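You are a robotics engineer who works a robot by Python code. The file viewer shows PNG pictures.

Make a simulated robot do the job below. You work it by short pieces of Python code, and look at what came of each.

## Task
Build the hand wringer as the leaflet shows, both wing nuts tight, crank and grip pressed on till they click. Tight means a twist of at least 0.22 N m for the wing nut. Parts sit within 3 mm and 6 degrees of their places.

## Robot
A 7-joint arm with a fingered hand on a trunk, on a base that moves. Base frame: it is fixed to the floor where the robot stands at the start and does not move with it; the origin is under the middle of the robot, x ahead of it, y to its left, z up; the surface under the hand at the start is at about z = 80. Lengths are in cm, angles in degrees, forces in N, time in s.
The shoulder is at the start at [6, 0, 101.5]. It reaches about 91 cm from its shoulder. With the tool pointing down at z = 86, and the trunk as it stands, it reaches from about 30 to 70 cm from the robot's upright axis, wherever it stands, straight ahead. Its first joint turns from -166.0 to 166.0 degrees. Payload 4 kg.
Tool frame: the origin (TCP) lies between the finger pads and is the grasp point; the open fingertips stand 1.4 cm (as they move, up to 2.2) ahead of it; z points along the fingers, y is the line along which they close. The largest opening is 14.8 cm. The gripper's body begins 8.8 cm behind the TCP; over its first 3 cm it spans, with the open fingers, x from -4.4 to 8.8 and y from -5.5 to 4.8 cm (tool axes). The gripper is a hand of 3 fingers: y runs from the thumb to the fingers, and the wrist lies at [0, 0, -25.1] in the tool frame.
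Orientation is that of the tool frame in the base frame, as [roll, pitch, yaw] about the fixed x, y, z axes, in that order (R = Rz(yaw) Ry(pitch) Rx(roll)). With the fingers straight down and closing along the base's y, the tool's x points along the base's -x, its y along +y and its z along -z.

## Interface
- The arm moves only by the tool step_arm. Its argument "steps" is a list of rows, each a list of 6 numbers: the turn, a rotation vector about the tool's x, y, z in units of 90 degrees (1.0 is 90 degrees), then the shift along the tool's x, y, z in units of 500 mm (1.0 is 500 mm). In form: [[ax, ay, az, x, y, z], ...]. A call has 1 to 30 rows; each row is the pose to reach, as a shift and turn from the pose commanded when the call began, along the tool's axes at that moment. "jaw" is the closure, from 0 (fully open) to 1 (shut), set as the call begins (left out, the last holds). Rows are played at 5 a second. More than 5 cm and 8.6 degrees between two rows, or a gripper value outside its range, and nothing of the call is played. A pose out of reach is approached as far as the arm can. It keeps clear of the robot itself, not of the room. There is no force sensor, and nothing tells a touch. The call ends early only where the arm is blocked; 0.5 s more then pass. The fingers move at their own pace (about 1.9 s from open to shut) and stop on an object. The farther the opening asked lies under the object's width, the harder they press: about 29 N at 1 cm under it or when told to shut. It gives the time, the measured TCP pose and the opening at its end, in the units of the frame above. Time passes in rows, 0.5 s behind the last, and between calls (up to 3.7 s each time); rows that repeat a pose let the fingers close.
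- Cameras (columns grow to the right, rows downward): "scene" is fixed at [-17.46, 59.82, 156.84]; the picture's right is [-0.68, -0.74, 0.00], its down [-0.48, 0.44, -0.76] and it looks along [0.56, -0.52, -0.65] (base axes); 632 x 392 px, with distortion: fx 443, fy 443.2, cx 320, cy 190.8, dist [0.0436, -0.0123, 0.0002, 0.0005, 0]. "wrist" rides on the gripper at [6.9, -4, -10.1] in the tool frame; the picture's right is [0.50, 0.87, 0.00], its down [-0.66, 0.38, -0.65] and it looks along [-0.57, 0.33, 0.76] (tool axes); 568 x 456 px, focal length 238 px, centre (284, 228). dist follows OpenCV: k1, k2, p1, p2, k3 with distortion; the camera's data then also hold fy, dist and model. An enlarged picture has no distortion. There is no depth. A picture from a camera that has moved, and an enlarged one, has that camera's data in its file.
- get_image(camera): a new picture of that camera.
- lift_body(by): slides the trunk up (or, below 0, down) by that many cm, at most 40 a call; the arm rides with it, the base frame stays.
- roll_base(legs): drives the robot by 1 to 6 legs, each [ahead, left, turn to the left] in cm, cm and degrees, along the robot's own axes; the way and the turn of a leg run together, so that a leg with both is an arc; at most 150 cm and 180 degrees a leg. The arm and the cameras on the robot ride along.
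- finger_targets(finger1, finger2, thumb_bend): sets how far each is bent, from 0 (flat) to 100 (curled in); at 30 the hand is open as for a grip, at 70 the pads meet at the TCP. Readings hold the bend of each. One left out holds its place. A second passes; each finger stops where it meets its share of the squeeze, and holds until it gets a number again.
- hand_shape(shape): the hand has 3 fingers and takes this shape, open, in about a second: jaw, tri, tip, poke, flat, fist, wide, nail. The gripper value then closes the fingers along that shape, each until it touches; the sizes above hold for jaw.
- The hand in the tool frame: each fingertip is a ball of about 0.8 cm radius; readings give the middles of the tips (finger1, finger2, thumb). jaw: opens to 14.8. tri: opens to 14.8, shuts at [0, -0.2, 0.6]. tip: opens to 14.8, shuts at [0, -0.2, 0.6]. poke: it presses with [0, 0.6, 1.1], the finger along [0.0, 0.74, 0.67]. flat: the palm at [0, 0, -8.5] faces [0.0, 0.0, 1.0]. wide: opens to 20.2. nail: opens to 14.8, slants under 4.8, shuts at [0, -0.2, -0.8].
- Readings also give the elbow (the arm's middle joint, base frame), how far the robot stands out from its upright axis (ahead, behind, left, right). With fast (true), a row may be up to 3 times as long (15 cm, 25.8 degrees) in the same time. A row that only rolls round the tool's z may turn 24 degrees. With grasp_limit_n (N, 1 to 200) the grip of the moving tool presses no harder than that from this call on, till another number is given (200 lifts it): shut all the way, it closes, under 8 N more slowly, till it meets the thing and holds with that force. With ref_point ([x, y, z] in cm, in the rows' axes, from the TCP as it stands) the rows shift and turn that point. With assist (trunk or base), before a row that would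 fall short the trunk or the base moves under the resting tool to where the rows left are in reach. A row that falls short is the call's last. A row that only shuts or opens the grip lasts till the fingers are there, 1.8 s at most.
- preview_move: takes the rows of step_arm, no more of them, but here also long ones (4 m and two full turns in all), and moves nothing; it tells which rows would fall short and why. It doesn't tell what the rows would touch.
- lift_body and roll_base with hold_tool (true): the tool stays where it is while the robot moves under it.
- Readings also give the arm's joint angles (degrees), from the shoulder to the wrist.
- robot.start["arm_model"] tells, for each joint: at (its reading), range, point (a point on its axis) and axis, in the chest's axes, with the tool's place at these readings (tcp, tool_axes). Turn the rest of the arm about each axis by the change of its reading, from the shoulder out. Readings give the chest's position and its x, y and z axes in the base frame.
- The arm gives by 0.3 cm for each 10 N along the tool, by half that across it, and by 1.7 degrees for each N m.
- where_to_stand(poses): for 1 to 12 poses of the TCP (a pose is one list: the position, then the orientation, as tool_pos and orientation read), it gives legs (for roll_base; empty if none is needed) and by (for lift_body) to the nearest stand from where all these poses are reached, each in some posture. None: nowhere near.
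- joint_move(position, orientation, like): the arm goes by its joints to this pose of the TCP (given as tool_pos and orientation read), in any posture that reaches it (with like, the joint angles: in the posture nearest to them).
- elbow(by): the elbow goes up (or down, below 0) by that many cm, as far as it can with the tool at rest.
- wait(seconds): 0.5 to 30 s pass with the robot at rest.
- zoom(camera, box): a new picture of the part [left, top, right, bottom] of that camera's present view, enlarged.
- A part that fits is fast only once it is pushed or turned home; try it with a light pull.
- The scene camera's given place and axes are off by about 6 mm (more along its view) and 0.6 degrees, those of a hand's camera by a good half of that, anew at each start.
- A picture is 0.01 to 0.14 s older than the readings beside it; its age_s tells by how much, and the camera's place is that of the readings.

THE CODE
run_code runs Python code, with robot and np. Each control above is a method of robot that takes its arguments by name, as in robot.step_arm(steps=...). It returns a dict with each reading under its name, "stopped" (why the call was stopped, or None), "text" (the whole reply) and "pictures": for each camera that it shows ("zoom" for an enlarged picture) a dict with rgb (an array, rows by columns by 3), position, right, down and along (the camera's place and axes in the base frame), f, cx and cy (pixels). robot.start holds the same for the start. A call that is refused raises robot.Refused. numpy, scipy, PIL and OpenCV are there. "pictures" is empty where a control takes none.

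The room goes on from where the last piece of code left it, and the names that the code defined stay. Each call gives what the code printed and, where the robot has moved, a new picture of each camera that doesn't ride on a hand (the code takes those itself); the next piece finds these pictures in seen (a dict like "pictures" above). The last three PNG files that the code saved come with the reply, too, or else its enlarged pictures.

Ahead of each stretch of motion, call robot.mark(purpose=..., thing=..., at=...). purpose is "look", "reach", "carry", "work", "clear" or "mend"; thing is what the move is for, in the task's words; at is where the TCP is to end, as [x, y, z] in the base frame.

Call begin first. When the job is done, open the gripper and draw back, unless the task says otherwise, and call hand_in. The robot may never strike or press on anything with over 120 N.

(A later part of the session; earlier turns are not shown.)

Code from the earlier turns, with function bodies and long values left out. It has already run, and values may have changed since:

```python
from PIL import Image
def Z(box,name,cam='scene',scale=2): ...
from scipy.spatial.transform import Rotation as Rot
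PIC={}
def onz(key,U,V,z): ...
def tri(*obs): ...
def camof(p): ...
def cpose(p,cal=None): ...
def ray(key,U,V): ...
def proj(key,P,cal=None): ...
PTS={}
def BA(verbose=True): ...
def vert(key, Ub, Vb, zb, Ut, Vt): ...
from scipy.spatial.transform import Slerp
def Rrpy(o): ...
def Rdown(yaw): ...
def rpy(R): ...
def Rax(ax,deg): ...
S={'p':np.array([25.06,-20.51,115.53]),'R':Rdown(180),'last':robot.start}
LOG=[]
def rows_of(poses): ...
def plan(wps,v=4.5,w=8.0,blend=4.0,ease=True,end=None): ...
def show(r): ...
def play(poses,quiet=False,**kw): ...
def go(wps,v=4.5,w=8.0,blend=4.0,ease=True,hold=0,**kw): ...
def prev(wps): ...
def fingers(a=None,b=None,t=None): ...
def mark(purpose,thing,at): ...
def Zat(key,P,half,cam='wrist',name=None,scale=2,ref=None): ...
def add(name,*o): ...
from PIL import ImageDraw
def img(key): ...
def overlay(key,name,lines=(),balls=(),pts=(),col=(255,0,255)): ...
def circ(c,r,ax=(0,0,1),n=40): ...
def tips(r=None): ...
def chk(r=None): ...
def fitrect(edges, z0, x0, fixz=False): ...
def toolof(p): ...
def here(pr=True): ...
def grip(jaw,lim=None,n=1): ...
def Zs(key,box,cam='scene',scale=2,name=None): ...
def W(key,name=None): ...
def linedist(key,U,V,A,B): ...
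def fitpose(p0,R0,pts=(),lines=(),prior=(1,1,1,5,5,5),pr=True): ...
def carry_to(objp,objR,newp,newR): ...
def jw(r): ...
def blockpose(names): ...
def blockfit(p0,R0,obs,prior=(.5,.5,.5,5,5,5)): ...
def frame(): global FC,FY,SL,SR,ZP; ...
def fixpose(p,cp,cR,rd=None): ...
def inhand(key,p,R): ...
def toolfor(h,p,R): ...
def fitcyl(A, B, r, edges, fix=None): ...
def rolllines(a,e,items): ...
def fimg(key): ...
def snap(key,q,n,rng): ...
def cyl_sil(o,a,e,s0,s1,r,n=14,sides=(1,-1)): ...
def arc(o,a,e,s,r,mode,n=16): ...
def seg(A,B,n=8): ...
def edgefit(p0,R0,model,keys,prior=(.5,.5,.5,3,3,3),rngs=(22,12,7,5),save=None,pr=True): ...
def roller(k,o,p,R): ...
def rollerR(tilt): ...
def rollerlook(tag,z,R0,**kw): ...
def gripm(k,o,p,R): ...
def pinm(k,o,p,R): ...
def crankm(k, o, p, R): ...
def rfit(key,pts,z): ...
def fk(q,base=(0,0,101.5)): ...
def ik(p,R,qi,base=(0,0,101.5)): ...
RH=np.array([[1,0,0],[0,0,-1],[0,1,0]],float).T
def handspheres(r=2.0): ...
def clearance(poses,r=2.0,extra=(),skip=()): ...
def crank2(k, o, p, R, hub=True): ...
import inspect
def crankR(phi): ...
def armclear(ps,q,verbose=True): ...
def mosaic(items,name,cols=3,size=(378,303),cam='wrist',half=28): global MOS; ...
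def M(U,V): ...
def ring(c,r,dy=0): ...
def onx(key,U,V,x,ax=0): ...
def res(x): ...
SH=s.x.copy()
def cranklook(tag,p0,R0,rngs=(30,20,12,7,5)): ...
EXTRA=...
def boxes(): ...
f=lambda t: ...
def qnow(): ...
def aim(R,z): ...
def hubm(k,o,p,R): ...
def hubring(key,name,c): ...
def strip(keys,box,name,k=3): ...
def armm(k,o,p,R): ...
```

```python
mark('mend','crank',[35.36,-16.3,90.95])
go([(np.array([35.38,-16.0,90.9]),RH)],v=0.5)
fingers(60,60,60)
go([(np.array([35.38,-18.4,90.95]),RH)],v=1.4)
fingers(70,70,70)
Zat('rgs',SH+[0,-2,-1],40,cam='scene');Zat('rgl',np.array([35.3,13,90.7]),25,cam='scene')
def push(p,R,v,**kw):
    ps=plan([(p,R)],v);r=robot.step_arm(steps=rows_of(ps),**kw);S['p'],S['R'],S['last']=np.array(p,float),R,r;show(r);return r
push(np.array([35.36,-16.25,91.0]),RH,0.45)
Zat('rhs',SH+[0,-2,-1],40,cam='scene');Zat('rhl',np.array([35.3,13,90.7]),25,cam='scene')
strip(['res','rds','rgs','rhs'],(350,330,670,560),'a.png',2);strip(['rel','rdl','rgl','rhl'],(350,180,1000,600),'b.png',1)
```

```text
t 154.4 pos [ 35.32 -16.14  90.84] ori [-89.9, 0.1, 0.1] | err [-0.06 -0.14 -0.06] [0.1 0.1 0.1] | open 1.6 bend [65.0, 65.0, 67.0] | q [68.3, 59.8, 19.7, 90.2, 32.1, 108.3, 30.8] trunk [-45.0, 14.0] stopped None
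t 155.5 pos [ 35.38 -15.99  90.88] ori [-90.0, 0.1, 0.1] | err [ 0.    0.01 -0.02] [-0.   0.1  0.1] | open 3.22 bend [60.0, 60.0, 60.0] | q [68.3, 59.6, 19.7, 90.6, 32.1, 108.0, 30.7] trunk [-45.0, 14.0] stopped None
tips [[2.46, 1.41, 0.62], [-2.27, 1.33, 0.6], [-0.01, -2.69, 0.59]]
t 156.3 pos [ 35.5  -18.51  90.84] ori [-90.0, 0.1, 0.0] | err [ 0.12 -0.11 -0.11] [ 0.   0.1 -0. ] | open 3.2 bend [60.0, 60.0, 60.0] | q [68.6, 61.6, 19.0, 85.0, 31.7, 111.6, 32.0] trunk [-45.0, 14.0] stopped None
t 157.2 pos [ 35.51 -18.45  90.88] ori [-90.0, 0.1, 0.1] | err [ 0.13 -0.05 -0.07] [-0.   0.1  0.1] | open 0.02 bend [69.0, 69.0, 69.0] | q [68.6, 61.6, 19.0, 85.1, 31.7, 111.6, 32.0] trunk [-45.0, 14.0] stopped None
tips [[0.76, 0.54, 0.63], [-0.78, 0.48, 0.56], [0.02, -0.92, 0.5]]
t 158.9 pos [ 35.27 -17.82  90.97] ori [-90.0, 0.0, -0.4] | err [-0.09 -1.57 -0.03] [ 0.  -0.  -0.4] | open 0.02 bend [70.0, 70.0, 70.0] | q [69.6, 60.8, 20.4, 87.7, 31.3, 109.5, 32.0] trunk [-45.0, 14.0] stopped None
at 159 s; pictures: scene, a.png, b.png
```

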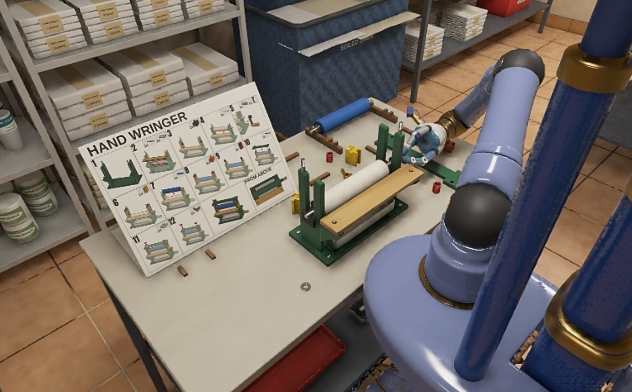

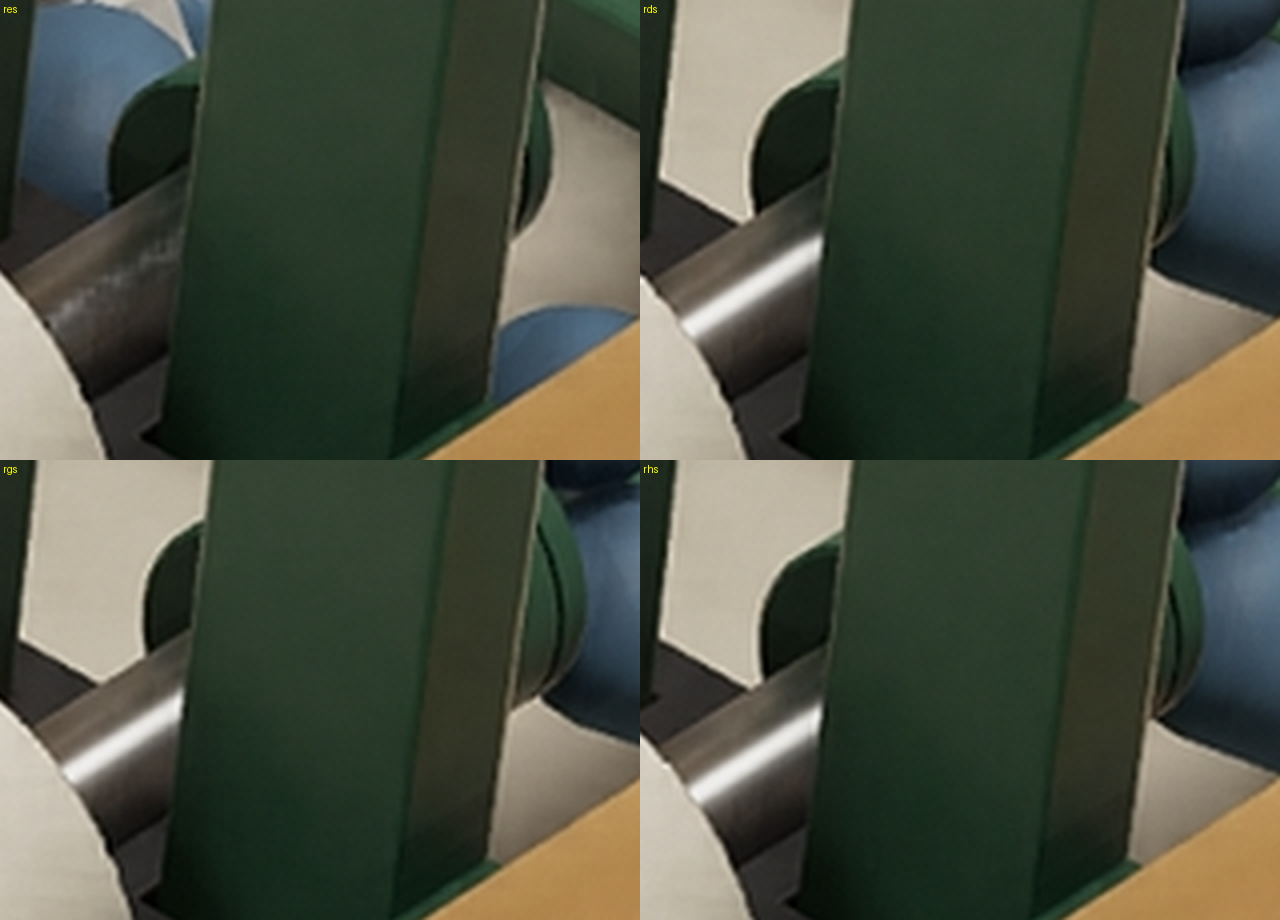

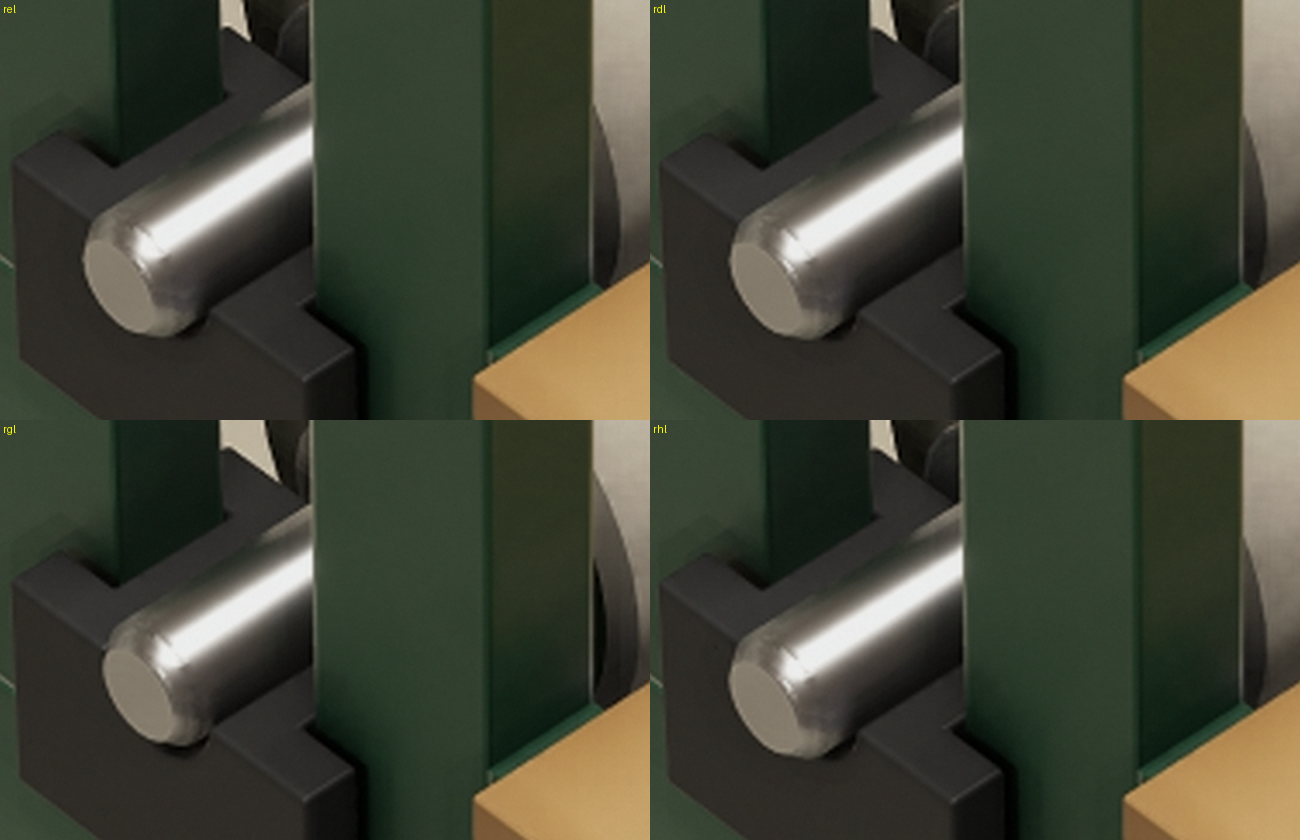

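```python
for i,(p,R,r) in enumerate(LOG):
    if 85<r['clock']<118: print(i,r['clock'],p.round(2),(np.array(r['tool_pos'])-p).round(2),r['bend'],r['opening'],r['fingertips'][2])
print(list(PIC.keys()))
Zs('leaf2',[222,158,297,212],name='a.png')
```

```text
32 86.6 [47.68 14.34 83.65] [-0.11  0.    0.01] [67.0, 65.0, 65.0] 1.96 [0.02, -1.39, 0.44]
33 88.8 [45.36 30.1  88.43] [ 0.15 -0.01 -0.04] [67.0, 65.0, 65.0] 1.96 [0.02, -1.39, 0.44]
34 90.9 [45.28 30.18 85.23] [0.18 0.04 0.01] [67.0, 65.0, 65.0] 1.98 [0.02, -1.39, 0.44]
35 92.2 [45.28 30.18 83.63] [ 0.02 -0.07  0.54] [67.0, 65.0, 65.0] 2.06 [0.01, -1.24, 0.43]
36 93.0 [45.28 30.18 83.03] [0.17 0.15 0.77] [69.0, 64.0, 65.0] 2.18 [0.04, -1.31, 0.32]
37 94.3 [45.36 30.18 84.9 ] [ 0.13 -0.02 -0.01] [69.0, 64.0, 65.0] 2.13 [0.04, -1.31, 0.32]
38 95.1 [45.36 30.18 83.95] [0.13 0.06 0.03] [69.0, 64.0, 65.0] 2.12 [0.04, -1.31, 0.32]
39 96.5 [45.36 30.18 83.95] [0.11 0.07 0.  ] [59.0, 58.0, 58.0] 4.47 [-0.03, -2.91, 0.61]
40 97.6 [45.36 30.18 89.55] [-0.    0.   -0.01] [59.0, 58.0, 58.0] 4.54 [-0.02, -2.92, 0.47]
41 99.1 [41.53 36.57 87.  ] [-0.04 -0.04 -0.01] [59.0, 58.0, 58.0] 4.54 [-0.02, -2.92, 0.47]
42 100.4 [41.24 36.33 82.  ] [-0.07  0.06  0.02] [59.0, 58.0, 58.0] 4.54 [-0.02, -2.92, 0.47]
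43 102.3 [41.24 36.33 82.  ] [-0.07  0.08 -0.01] [65.0, 65.0, 64.0] 2.28 [-0.08, -1.73, 0.53]
44 103.6 [41.24 36.33 86.  ] [ 0.16 -0.01 -0.02] [65.0, 65.0, 64.0] 2.32 [0.04, -1.5, 0.49]
45 108.7 [ 35.29 -19.83  90.86] [ 0.04 -0.05  0.04] [71.0, 77.0, 85.0] 0.0 [0.01, 0.1, 0.4]
['w0a', 'w0b', 'w0c', 's_fl', 's_fl2', 's_fr', 's_fr2', 's_hand', 'w0d', 's_tr1', 's_tr2', 's_cr', 's_gb', 's_ro1', 's_ro2', 's_or', 'l5', 'w0e', 's_all', 'w1', 'w1L', 'w1R', 's_h1', 's_h2', 'w2', 'w2b', 'w2c', 'w2d', 'w3', 's_h3', 'w4', 's4a', 's4b', 'w5', 's5a', 's5b', 'w6', 'w6a', 's6a', 'w6b', 'w6c', 'w6d', 'w6e', 'w7a', 'w7', 's7', 'w8', 'w8b', 's8', 'w9', 's9L', 's9R', 'w9f', 'w10', 's10L', 's10R', 'w11', 'w11a', 's11', 'w12', 'w12a', 's12', 'w13', 's13', 's14', 'w14', 's15', 'w15', 'w15a', 'w16', 'w16a', 's16', 'w17', 's17', 's18', 'w18', 'w18a', 'w18b', 'w19', 's19', 'w20', 'w20a', 's20a', 's20b', 'w21', 'w21a', 's21a', 's21b', 'w21c', 'w21d', 'w22', 'w22a', 's22a', 's22b', 'w22c', 'w22d', 's22c', 'w23', 'w23a', 's23a', 's23b', 'w24', 's24', 'w24f', 'w25', 's25', 'w26', 's26', 'w26f', 'w27', 's27', 'w28', 's28', 'w29', 's29', 'w30', 's30', 's30b', 'w31', 's31', 'w32', 's32', 'w33f', 'w33', 's33', 's34a', 's34b', 's34c', 'w35f', 'w35', 's35', 'r0w', 'r0s', 'leaf1', 'r0z', 'r1w', 'r1s', 'r2w', 'r2s', 'r3w', 'r3s', 'r4w', 'r4z', 'r4s', 'r4y', 'r4t', 'r4_scr_Rf', 'r4_washR', 'r4_bar_np', 'r4_bar_fp', 'r4_nut2', 'r4_spr2', 'r4u', 'r4v', 'r4x', 'r5w', 'r5y', 'r5z', 'r5s', 'r6w', 'r6y', 'r6z', 'r6s', 'r7w', 'r7s', 'r8w', 'r8z', 'r8s', 'r8l', 'r9w', 'r9z', 'r9s', 'raz', 'ras', 'ral', 'rbz', 'rbs', 'rbl', 'rcz', 'rcs', 'rcl', 'rdz', 'rds', 'rdl', 'rez', 'res', 'rel', 'rfz', 'rfs', 'rfl', 'rgs', 'rgl', 'rhs', 'rhl']
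at 159 s; pictures: a.png
```

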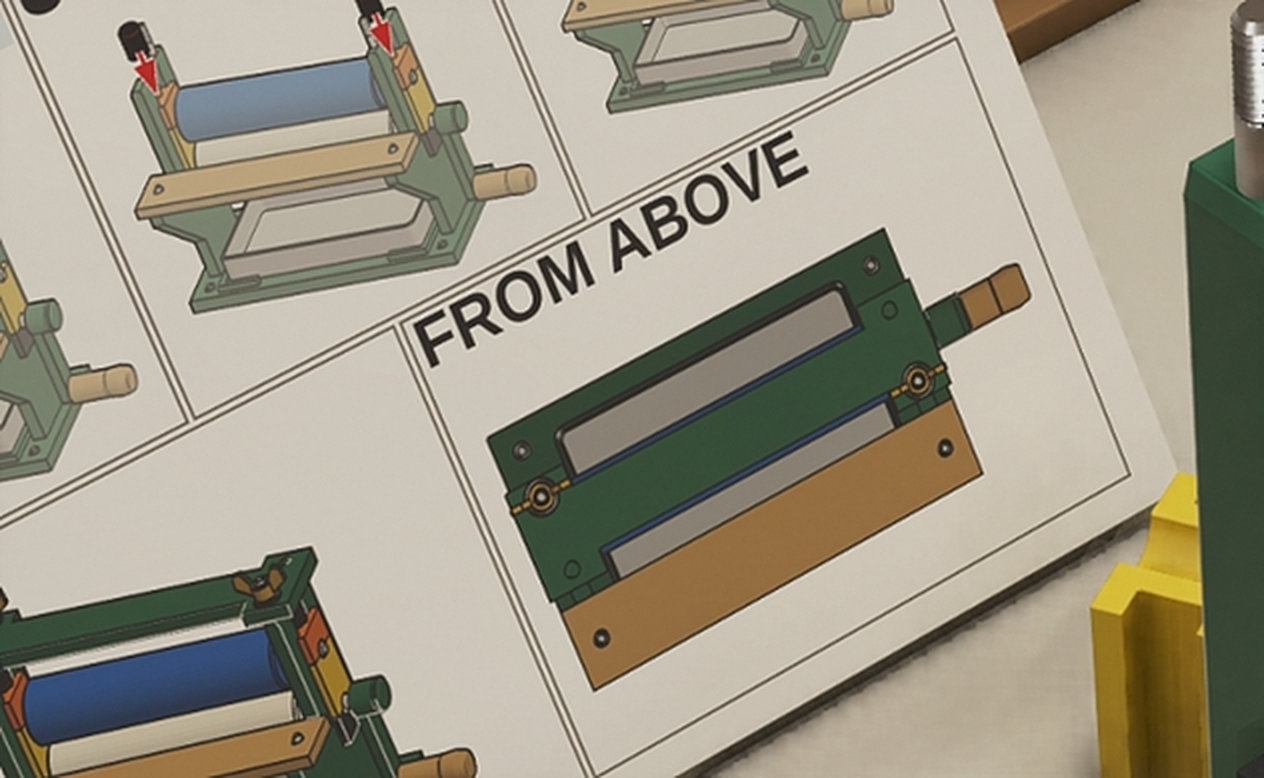

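```python
Zs('leaf3',[248,168,290,202],name='a.png');Zs('leaf4',[270,170,286,184],name='b.png')
```

```text
at 159 s; pictures: a.png, b.png
```

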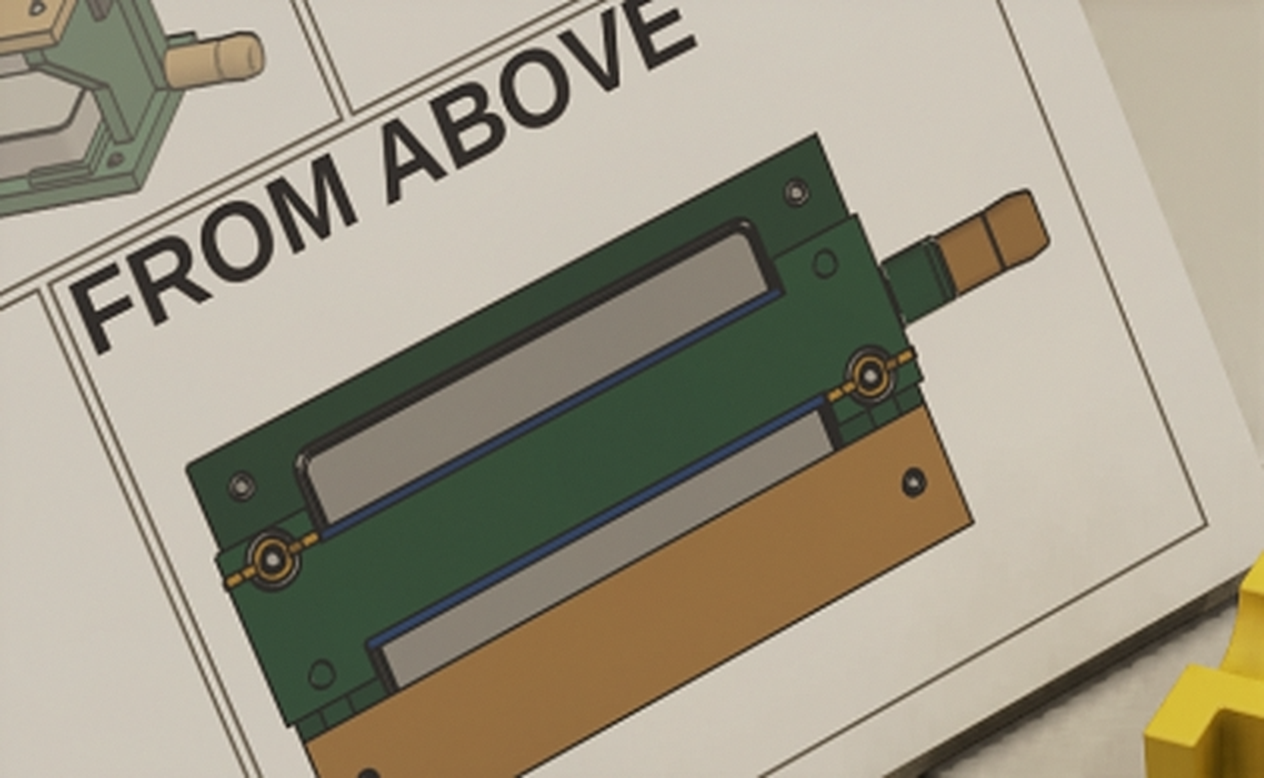

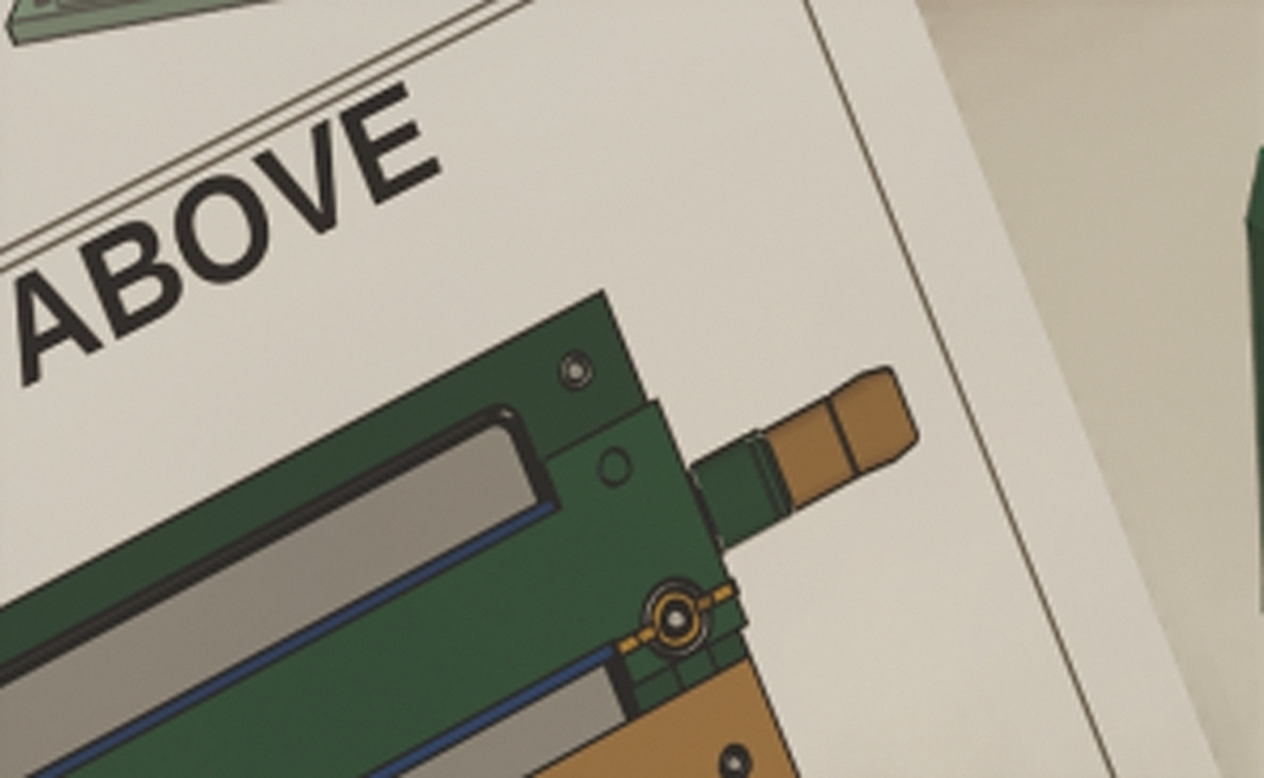

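```python
import cv2
src=np.array([(241,486),(796,191),(913,482),(272,559),(870,376),(321,674),(824,264)],float)
dst=np.array([(5.2,12.5),(5.2,-12.5),(-6.71,-12.5),(2.3,12.5),(-2.3,-12.5),(-2.3,12.5),(2.3,-12.5)])
Hm,_=cv2.findHomography(src,dst);T=lambda *uv:cv2.perspectiveTransform(np.array([[uv]],float),Hm)[0,0]
print([ (T(*s)-d).round(2) for s,d in zip(src,dst)])
for n,uv in dict(hub_under_far=(884,263),hub_under_near=(908,321),capline=(937,267),cap_end=(946,264),gripline=(994,243),gripend=(1040,216),bar_c1=(856,214),bar_c2=(922,379),bar_c3=(216,553),bar_c4=(288,726),board_c=(973,522),plate=(818,133),barw=(782,293),barw2=(824,395)).items(): print(n,T(*uv))
# real: hub cap's outermost point and the roller's left end, from the scene
def yfit(key,U,rad,dz,side):
    f=lambda y:(proj(key,ring([35.35,y,90.9],rad,-dz))[:,0].max() if side>0 else proj(key,ring([35.35,y,90.9],rad,-dz))[:,0].min())-U
    from scipy.optimize import brentq
    return brentq(f,-20,-10)
for k,a,b in (('res',108,552),('rcs',120,563),('rds',112,554),('rhs',120,563),('r8s',168,610)):
    print(k,yfit(k,350+a/2,1.3,0.06,-1),yfit(k,350+b/2,1.3,2.3,1))
print(onx('rel',350+118,180+288,35.32),onx('rhl',350+115,180+290,35.32),onx('r8l',492,450,35.32))
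```

```text
[array([-0.  , -0.01]), array([ 0.02, -0.02]), array([ 0.02, -0.01]), array([0., 0.]), array([-0.02, -0.  ]), array([-0.  ,  0.01]), array([-0.02,  0.03])]
hub_under_far [  1.23 -14.8 ]
hub_under_near [ -1.16 -14.83]
capline [  0.14 -16.8 ]
cap_end [  0.07 -17.19]
gripline [ -0.09 -19.4 ]
gripend [ -0.02 -21.64]
bar_c1 [  3.38 -14.47]
bar_c2 [ -3.38 -14.47]
bar_c3 [ 3.46 14.4 ]
bar_c4 [-3.41 14.48]
board_c [ -9.18 -14.22]
plate [  6.77 -14.26]
barw [  2.06 -10.41]
barw2 [ -2.12 -10.43]
res -13.691159412161989 -13.745341241312879
rcs -13.837426837909133 -13.882322673542589
rds -13.739892853937269 -13.770233768270744
rhs -13.837426837909133 -13.882322673542589
r8s -14.424516038671943 -14.469610825387488
[35.32 14.85 90.96] [35.32 14.88 90.96] [35.32 14.58 90.99]
at 159 s; pictures: none, as the robot has not moved
```

```python
mark('work','crank',[35.40,-15.75,90.9])
push(np.array([35.42,-15.75,90.93]),RH,0.3)
Zat('ris',SH+[0,-2,-1],40,cam='scene');Zat('ril',np.array([35.3,13,90.7]),25,cam='scene')
go([(np.array([35.38,-18.1,90.9]),RH)],v=1.0)
fingers(60,60,60)
Zat('rjs',SH+[0,-2,-1],40,cam='scene');Zat('rjl',np.array([35.3,13,90.7]),25,cam='scene');Zat('rjz',SH+[0,0,-2],110)
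strip(['res','rhs','ris','rjs'],(350,330,670,560),'a.png',2)
c,R=edgefit(np.array([35.45,-14.1,90.95]),crankR(90),hubm,['rjz'],prior=(.1,.4,.1,2,5,2),rngs=(20,12,8,5),save=['b.png']);print(R[:,0],R[:,2])
```

```text
t 160.0 pos [ 35.24 -17.82  90.99] ori [-89.9, 0.0, -0.3] | err [-0.18 -2.07  0.06] [ 0.1 -0.  -0.3] | open 0.02 bend [70.0, 70.0, 70.0] | q [69.5, 60.8, 20.4, 87.8, 31.3, 109.5, 31.9] trunk [-45.0, 14.0] stopped None
t 161.3 pos [ 35.43 -18.08  90.77] ori [-90.0, -0.1, 0.2] | err [ 0.05  0.02 -0.13] [ 0.  -0.1  0.2] | open 0.02 bend [69.0, 69.0, 69.0] | q [69.3, 61.8, 20.1, 85.8, 31.0, 110.7, 32.3] trunk [-45.0, 14.0] stopped None
t 162.2 pos [ 35.35 -18.16  90.77] ori [-90.1, -0.1, 0.1] | err [-0.03 -0.06 -0.13] [-0.1 -0.1  0.1] | open 3.09 bend [60.0, 60.0, 60.0] | q [69.3, 61.8, 20.1, 85.8, 31.1, 110.7, 32.3] trunk [-45.0, 14.0] stopped None
tips [[2.35, 1.27, 0.59], [-2.33, 1.3, 0.57], [-0.01, -2.69, 0.59]]
pos [ 35.45 -14.21  90.96] rpy [-123.39   88.36  146.42] delta [ 0.   -0.11  0.01  0.91  1.37 -0.19] sd [0.02 0.03 0.02 0.36 0.17 0.36] n 59 inl 56
[-0.02  0.02 -1.  ] [-0.   -1.   -0.02]
at 162 s; pictures: scene, a.png, b.png
```

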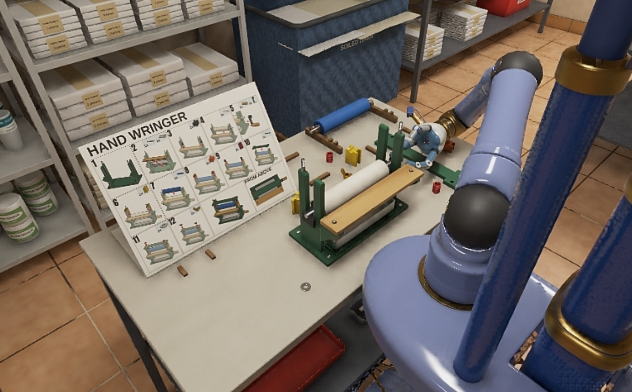

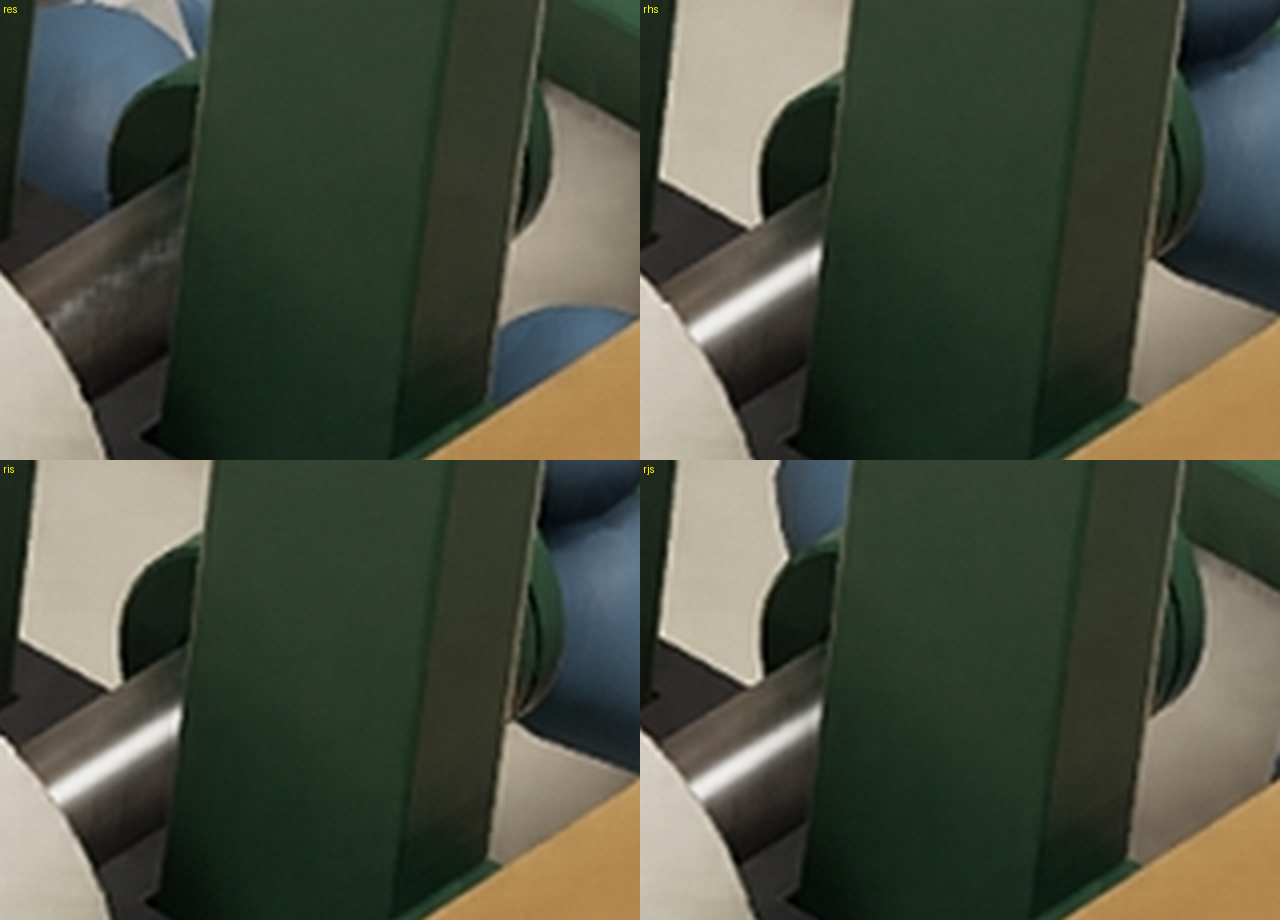

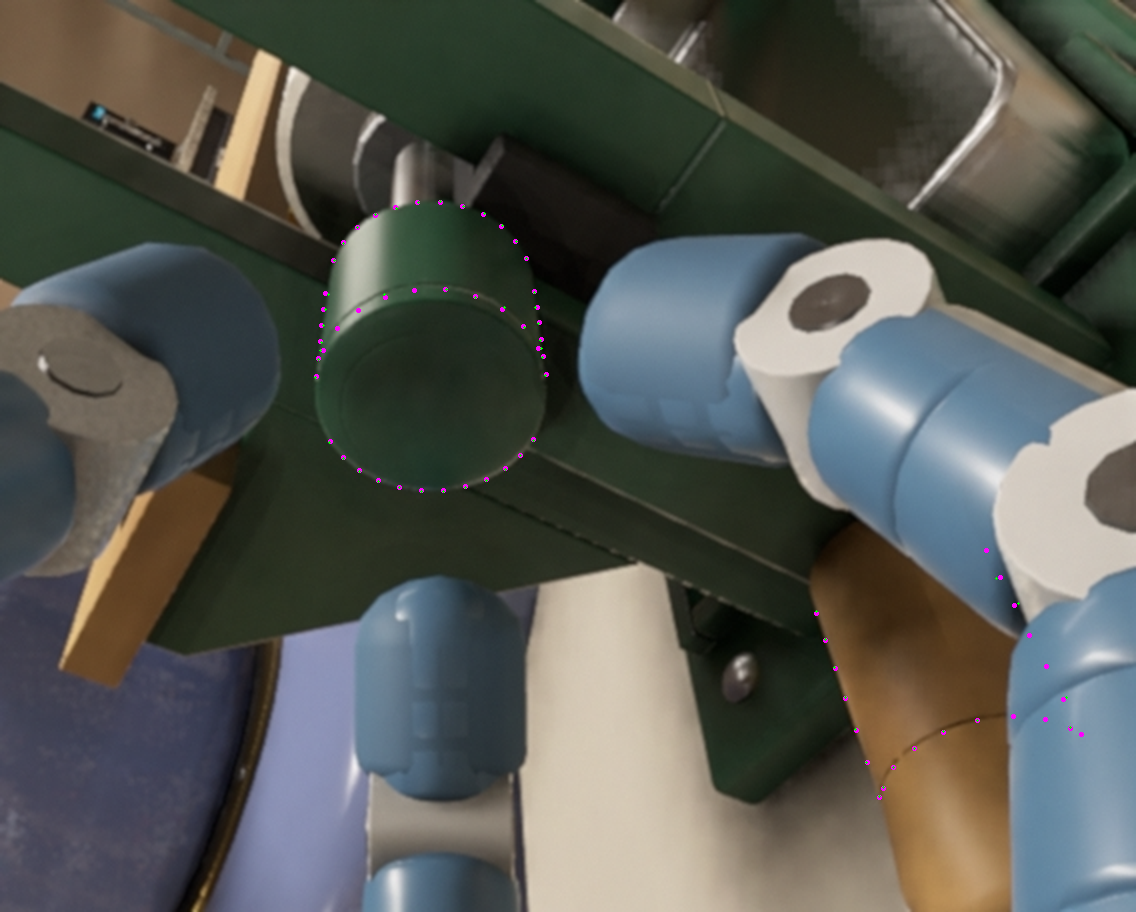

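```python
mark('work','crank',[35.48,-16.3,91.07])
go([(np.array([35.48,-16.0,91.07]),RH)],v=1.4)
fingers(65.3,65.3,65.3)
Zat('rks',SH+[0,-2,-1],40,cam='scene');Zat('rkl',np.array([35.3,13,90.7]),25,cam='scene')
go([(S['p']+[0,-0.3,0],RH)],v=0.2)
Zat('rls',SH+[0,-2,-1],40,cam='scene');Zat('rll',np.array([35.3,13,90.7]),25,cam='scene')
strip(['rjs','rks','rls'],(350,330,670,560),'a.png',2);strip(['rjl','rkl','rll','r8l'],(350,180,1000,600),'b.png',1)
```

```text
t 163.2 pos [ 35.47 -15.99  90.98] ori [-90.1, 0.0, 0.0] | err [-0.01  0.01 -0.09] [-0.1  0.   0. ] | open 3.07 bend [60.0, 60.0, 60.0] | q [68.7, 59.8, 20.5, 90.5, 31.9, 107.7, 31.3] trunk [-45.0, 14.0] stopped None
t 164.4 pos [ 35.42 -16.02  90.96] ori [-90.1, 0.0, 0.1] | err [-0.06 -0.02 -0.11] [-0.1 -0.   0.1] | open 1.62 bend [64.0, 64.0, 65.0] | q [68.7, 59.8, 20.5, 90.5, 31.8, 107.7, 31.3] trunk [-45.0, 14.0] stopped None
tips [[1.58, 0.88, 0.75], [-1.61, 0.94, 0.63], [0.01, -1.8, 0.59]]
t 165.5 pos [ 35.4  -16.1   90.99] ori [-90.0, 0.0, 0.0] | err [-0.08  0.2  -0.08] [0. 0. 0.] | open 1.62 bend [64.0, 64.0, 66.0] | q [68.8, 60.0, 20.4, 90.1, 31.8, 108.0, 31.3] trunk [-45.0, 14.0] stopped None
at 165 s; pictures: scene, a.png, b.png
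```

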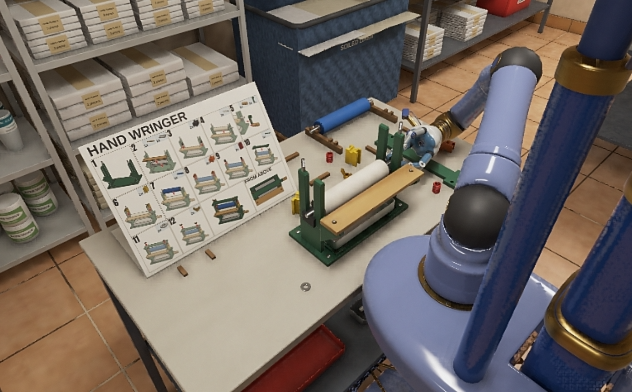

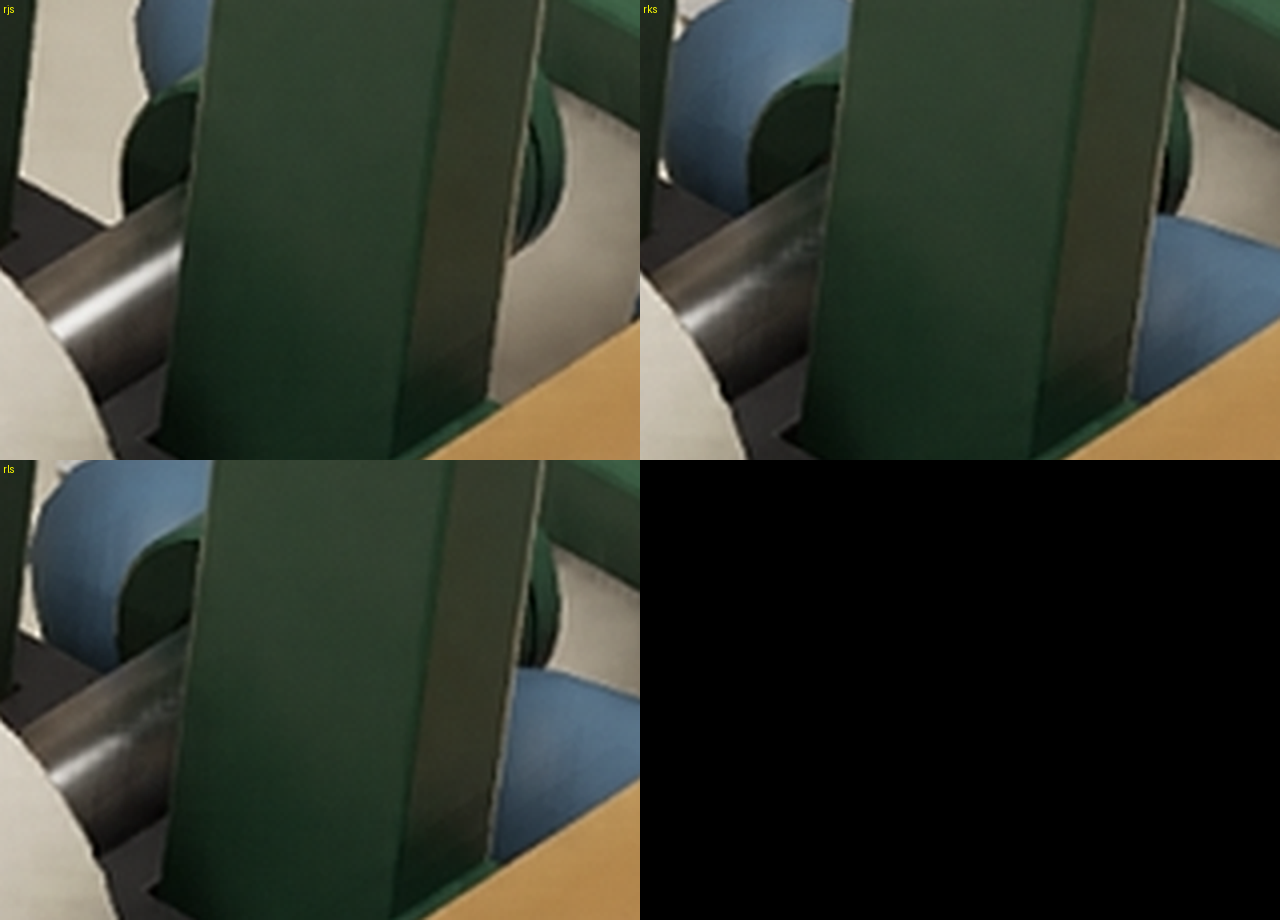

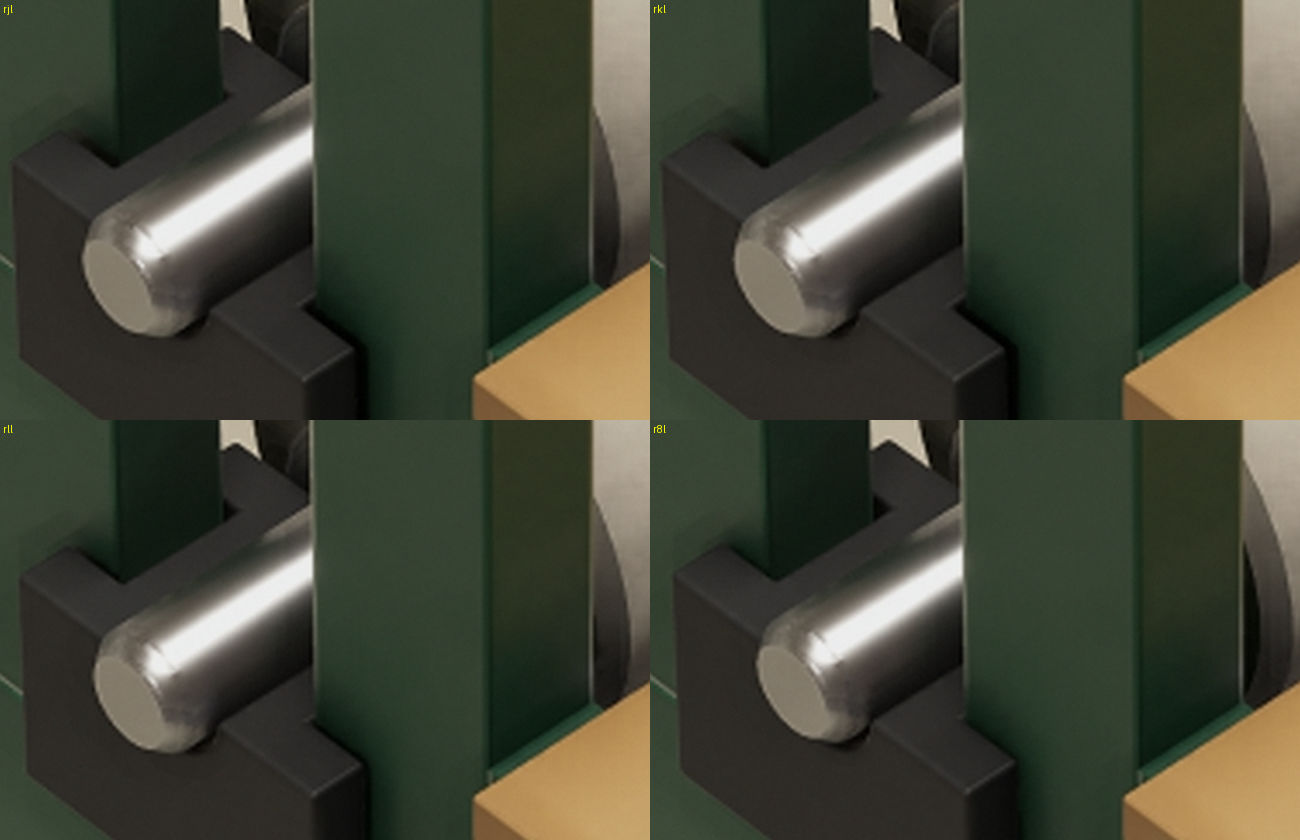

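```python
go([(S['p']+[0,-0.14,0],RH)],v=0.2)
Zat('rms',SH+[0,-2,-1],40,cam='scene');Zat('rml',np.array([35.3,13,90.7]),25,cam='scene')
mark('clear','crank',[35.5,-19,92])
fingers(58,58,58)
Zat('rns',SH+[0,-2,-1],40,cam='scene');Zat('rnl',np.array([35.3,13,90.7]),25,cam='scene')
strip(['rks','rls','rms','rns'],(350,330,670,560),'a.png',2);strip(['rkl','rll','rml','rnl'],(350,180,1000,600),'b.png',1)
```

```text
t 166.0 pos [ 35.52 -16.31  90.93] ori [-90.1, 0.0, 0.0] | err [ 0.04  0.13 -0.14] [-0.1  0.   0. ] | open 1.63 bend [64.0, 64.0, 66.0] | q [68.8, 60.1, 20.4, 89.8, 31.8, 108.2, 31.4] trunk [-45.0, 14.0] stopped None
t 167.0 pos [ 35.5  -16.46  91.11] ori [-90.1, 0.0, 0.1] | err [ 0.02 -0.02  0.04] [-0.1 -0.   0.1] | open 4.13 bend [57.0, 57.0, 57.0] | q [68.8, 60.2, 20.3, 89.5, 31.7, 108.5, 31.5] trunk [-45.0, 14.0] stopped None
tips [[2.8, 1.6, 0.64], [-2.86, 1.7, 0.65], [-0.04, -3.28, 0.56]]
at 167 s; pictures: scene, a.png, b.png
```

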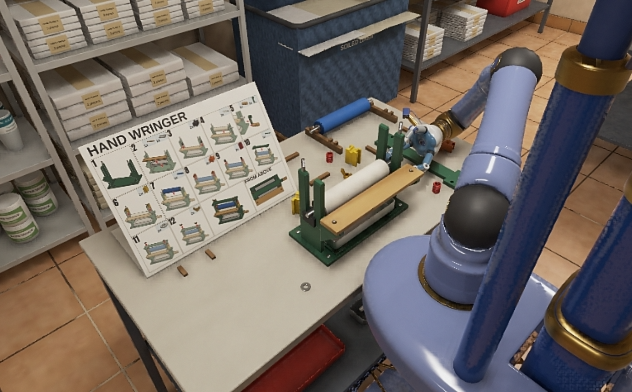

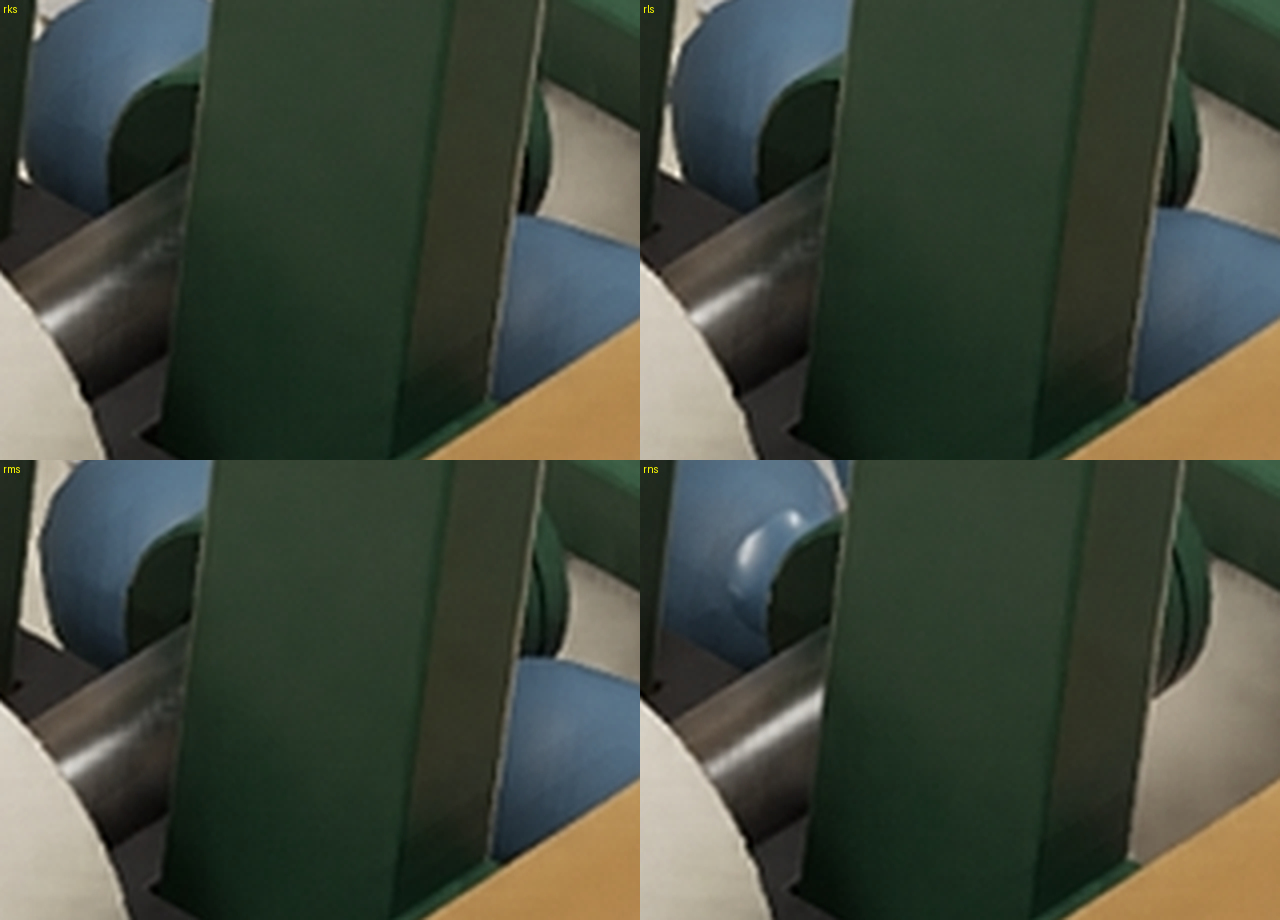

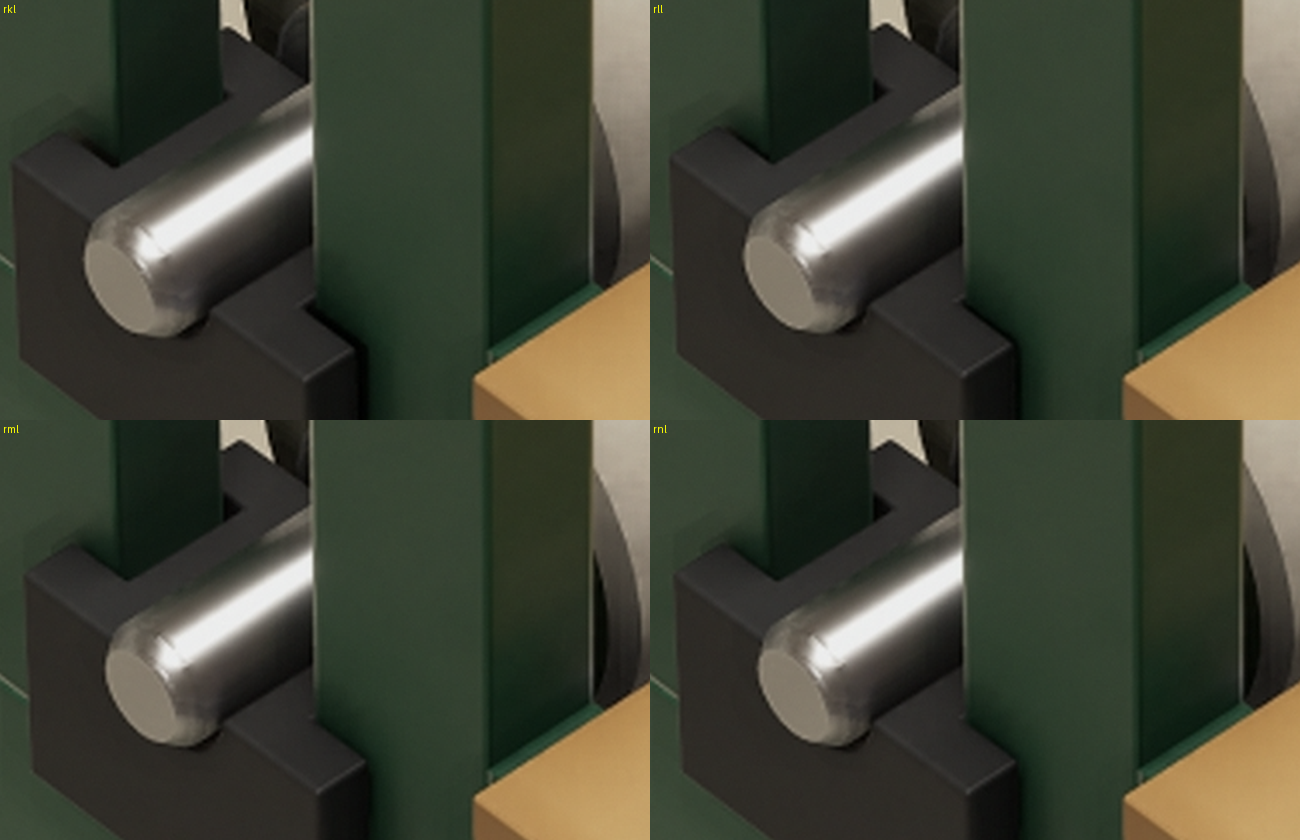

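```python
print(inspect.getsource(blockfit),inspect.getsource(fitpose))
EXTRA['crankgrip']=([34.0,-21.1,81.9],[36.7,-14.1,84.6]);EXTRA['crankhub']=([34,-16.6,89.5],[36.7,-14.1,92.3]);EXTRA['spring1']=([56.2,-13.6,80],[58.3,-11.5,82.7])
YR=(PTS['ylR_fm']+PTS['ylR_np'])/2;d=PTS['ylR_fp']-PTS['ylR_np'];yawR=np.degrees(np.arctan2(d[1],d[0]));print(YR,yawR)
Rg=Rdown(yawR);G=YR+1.15*Rg[:,1];G[2]=84.3
sl=Slerp([0,1],Rot.from_matrix([S['R'],Rg]));f=lambda t:sl([t]).as_matrix()[0]
HV=G+[0,0,4.2]
wps=[(S['p']+[0.3,-3.0,0.3],f(0.04),2.0),(np.array([42,-20.5,92.5]),f(0.55)),(HV,Rg)]
ps=plan(wps,4,8.0,3);clearance(ps,r=3.2);r=prev(ps+[(G,Rg)])
o=armclear(ps,qnow())
```

```text
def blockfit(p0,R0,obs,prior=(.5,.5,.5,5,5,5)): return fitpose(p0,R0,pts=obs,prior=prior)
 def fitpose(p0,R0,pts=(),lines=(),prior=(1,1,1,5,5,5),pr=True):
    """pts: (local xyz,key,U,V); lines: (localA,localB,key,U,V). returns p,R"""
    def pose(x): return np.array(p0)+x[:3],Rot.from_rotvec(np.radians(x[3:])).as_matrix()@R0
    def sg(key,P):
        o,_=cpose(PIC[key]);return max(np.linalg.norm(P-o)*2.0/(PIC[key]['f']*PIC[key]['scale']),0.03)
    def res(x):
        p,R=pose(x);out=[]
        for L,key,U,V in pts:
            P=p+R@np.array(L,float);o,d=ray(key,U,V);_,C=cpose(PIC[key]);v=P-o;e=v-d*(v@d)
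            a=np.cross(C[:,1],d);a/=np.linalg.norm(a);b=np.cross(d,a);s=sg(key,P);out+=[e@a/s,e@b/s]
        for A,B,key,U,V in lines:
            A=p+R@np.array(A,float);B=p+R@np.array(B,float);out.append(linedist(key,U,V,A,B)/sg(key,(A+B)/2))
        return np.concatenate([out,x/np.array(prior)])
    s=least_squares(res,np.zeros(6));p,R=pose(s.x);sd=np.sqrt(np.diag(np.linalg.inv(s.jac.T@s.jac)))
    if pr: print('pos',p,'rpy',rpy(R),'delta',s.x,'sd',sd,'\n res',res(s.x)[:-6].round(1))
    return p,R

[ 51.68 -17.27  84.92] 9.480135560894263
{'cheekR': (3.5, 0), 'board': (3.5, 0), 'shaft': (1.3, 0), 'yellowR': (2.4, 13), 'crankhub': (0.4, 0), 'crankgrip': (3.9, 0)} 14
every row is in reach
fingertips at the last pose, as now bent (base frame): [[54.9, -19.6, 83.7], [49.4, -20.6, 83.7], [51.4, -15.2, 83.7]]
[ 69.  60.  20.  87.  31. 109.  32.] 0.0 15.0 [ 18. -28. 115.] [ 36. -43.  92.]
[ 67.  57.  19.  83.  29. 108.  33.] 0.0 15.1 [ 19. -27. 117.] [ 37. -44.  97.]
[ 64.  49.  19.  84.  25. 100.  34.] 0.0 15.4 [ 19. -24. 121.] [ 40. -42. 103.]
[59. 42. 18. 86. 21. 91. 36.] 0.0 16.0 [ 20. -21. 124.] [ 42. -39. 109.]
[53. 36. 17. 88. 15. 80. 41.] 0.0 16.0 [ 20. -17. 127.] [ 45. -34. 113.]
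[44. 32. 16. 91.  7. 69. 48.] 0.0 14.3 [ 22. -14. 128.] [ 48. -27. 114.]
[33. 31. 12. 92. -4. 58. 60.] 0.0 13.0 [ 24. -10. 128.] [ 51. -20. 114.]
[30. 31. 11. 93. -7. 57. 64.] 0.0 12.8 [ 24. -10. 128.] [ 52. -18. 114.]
at 167 s; pictures: scene
```

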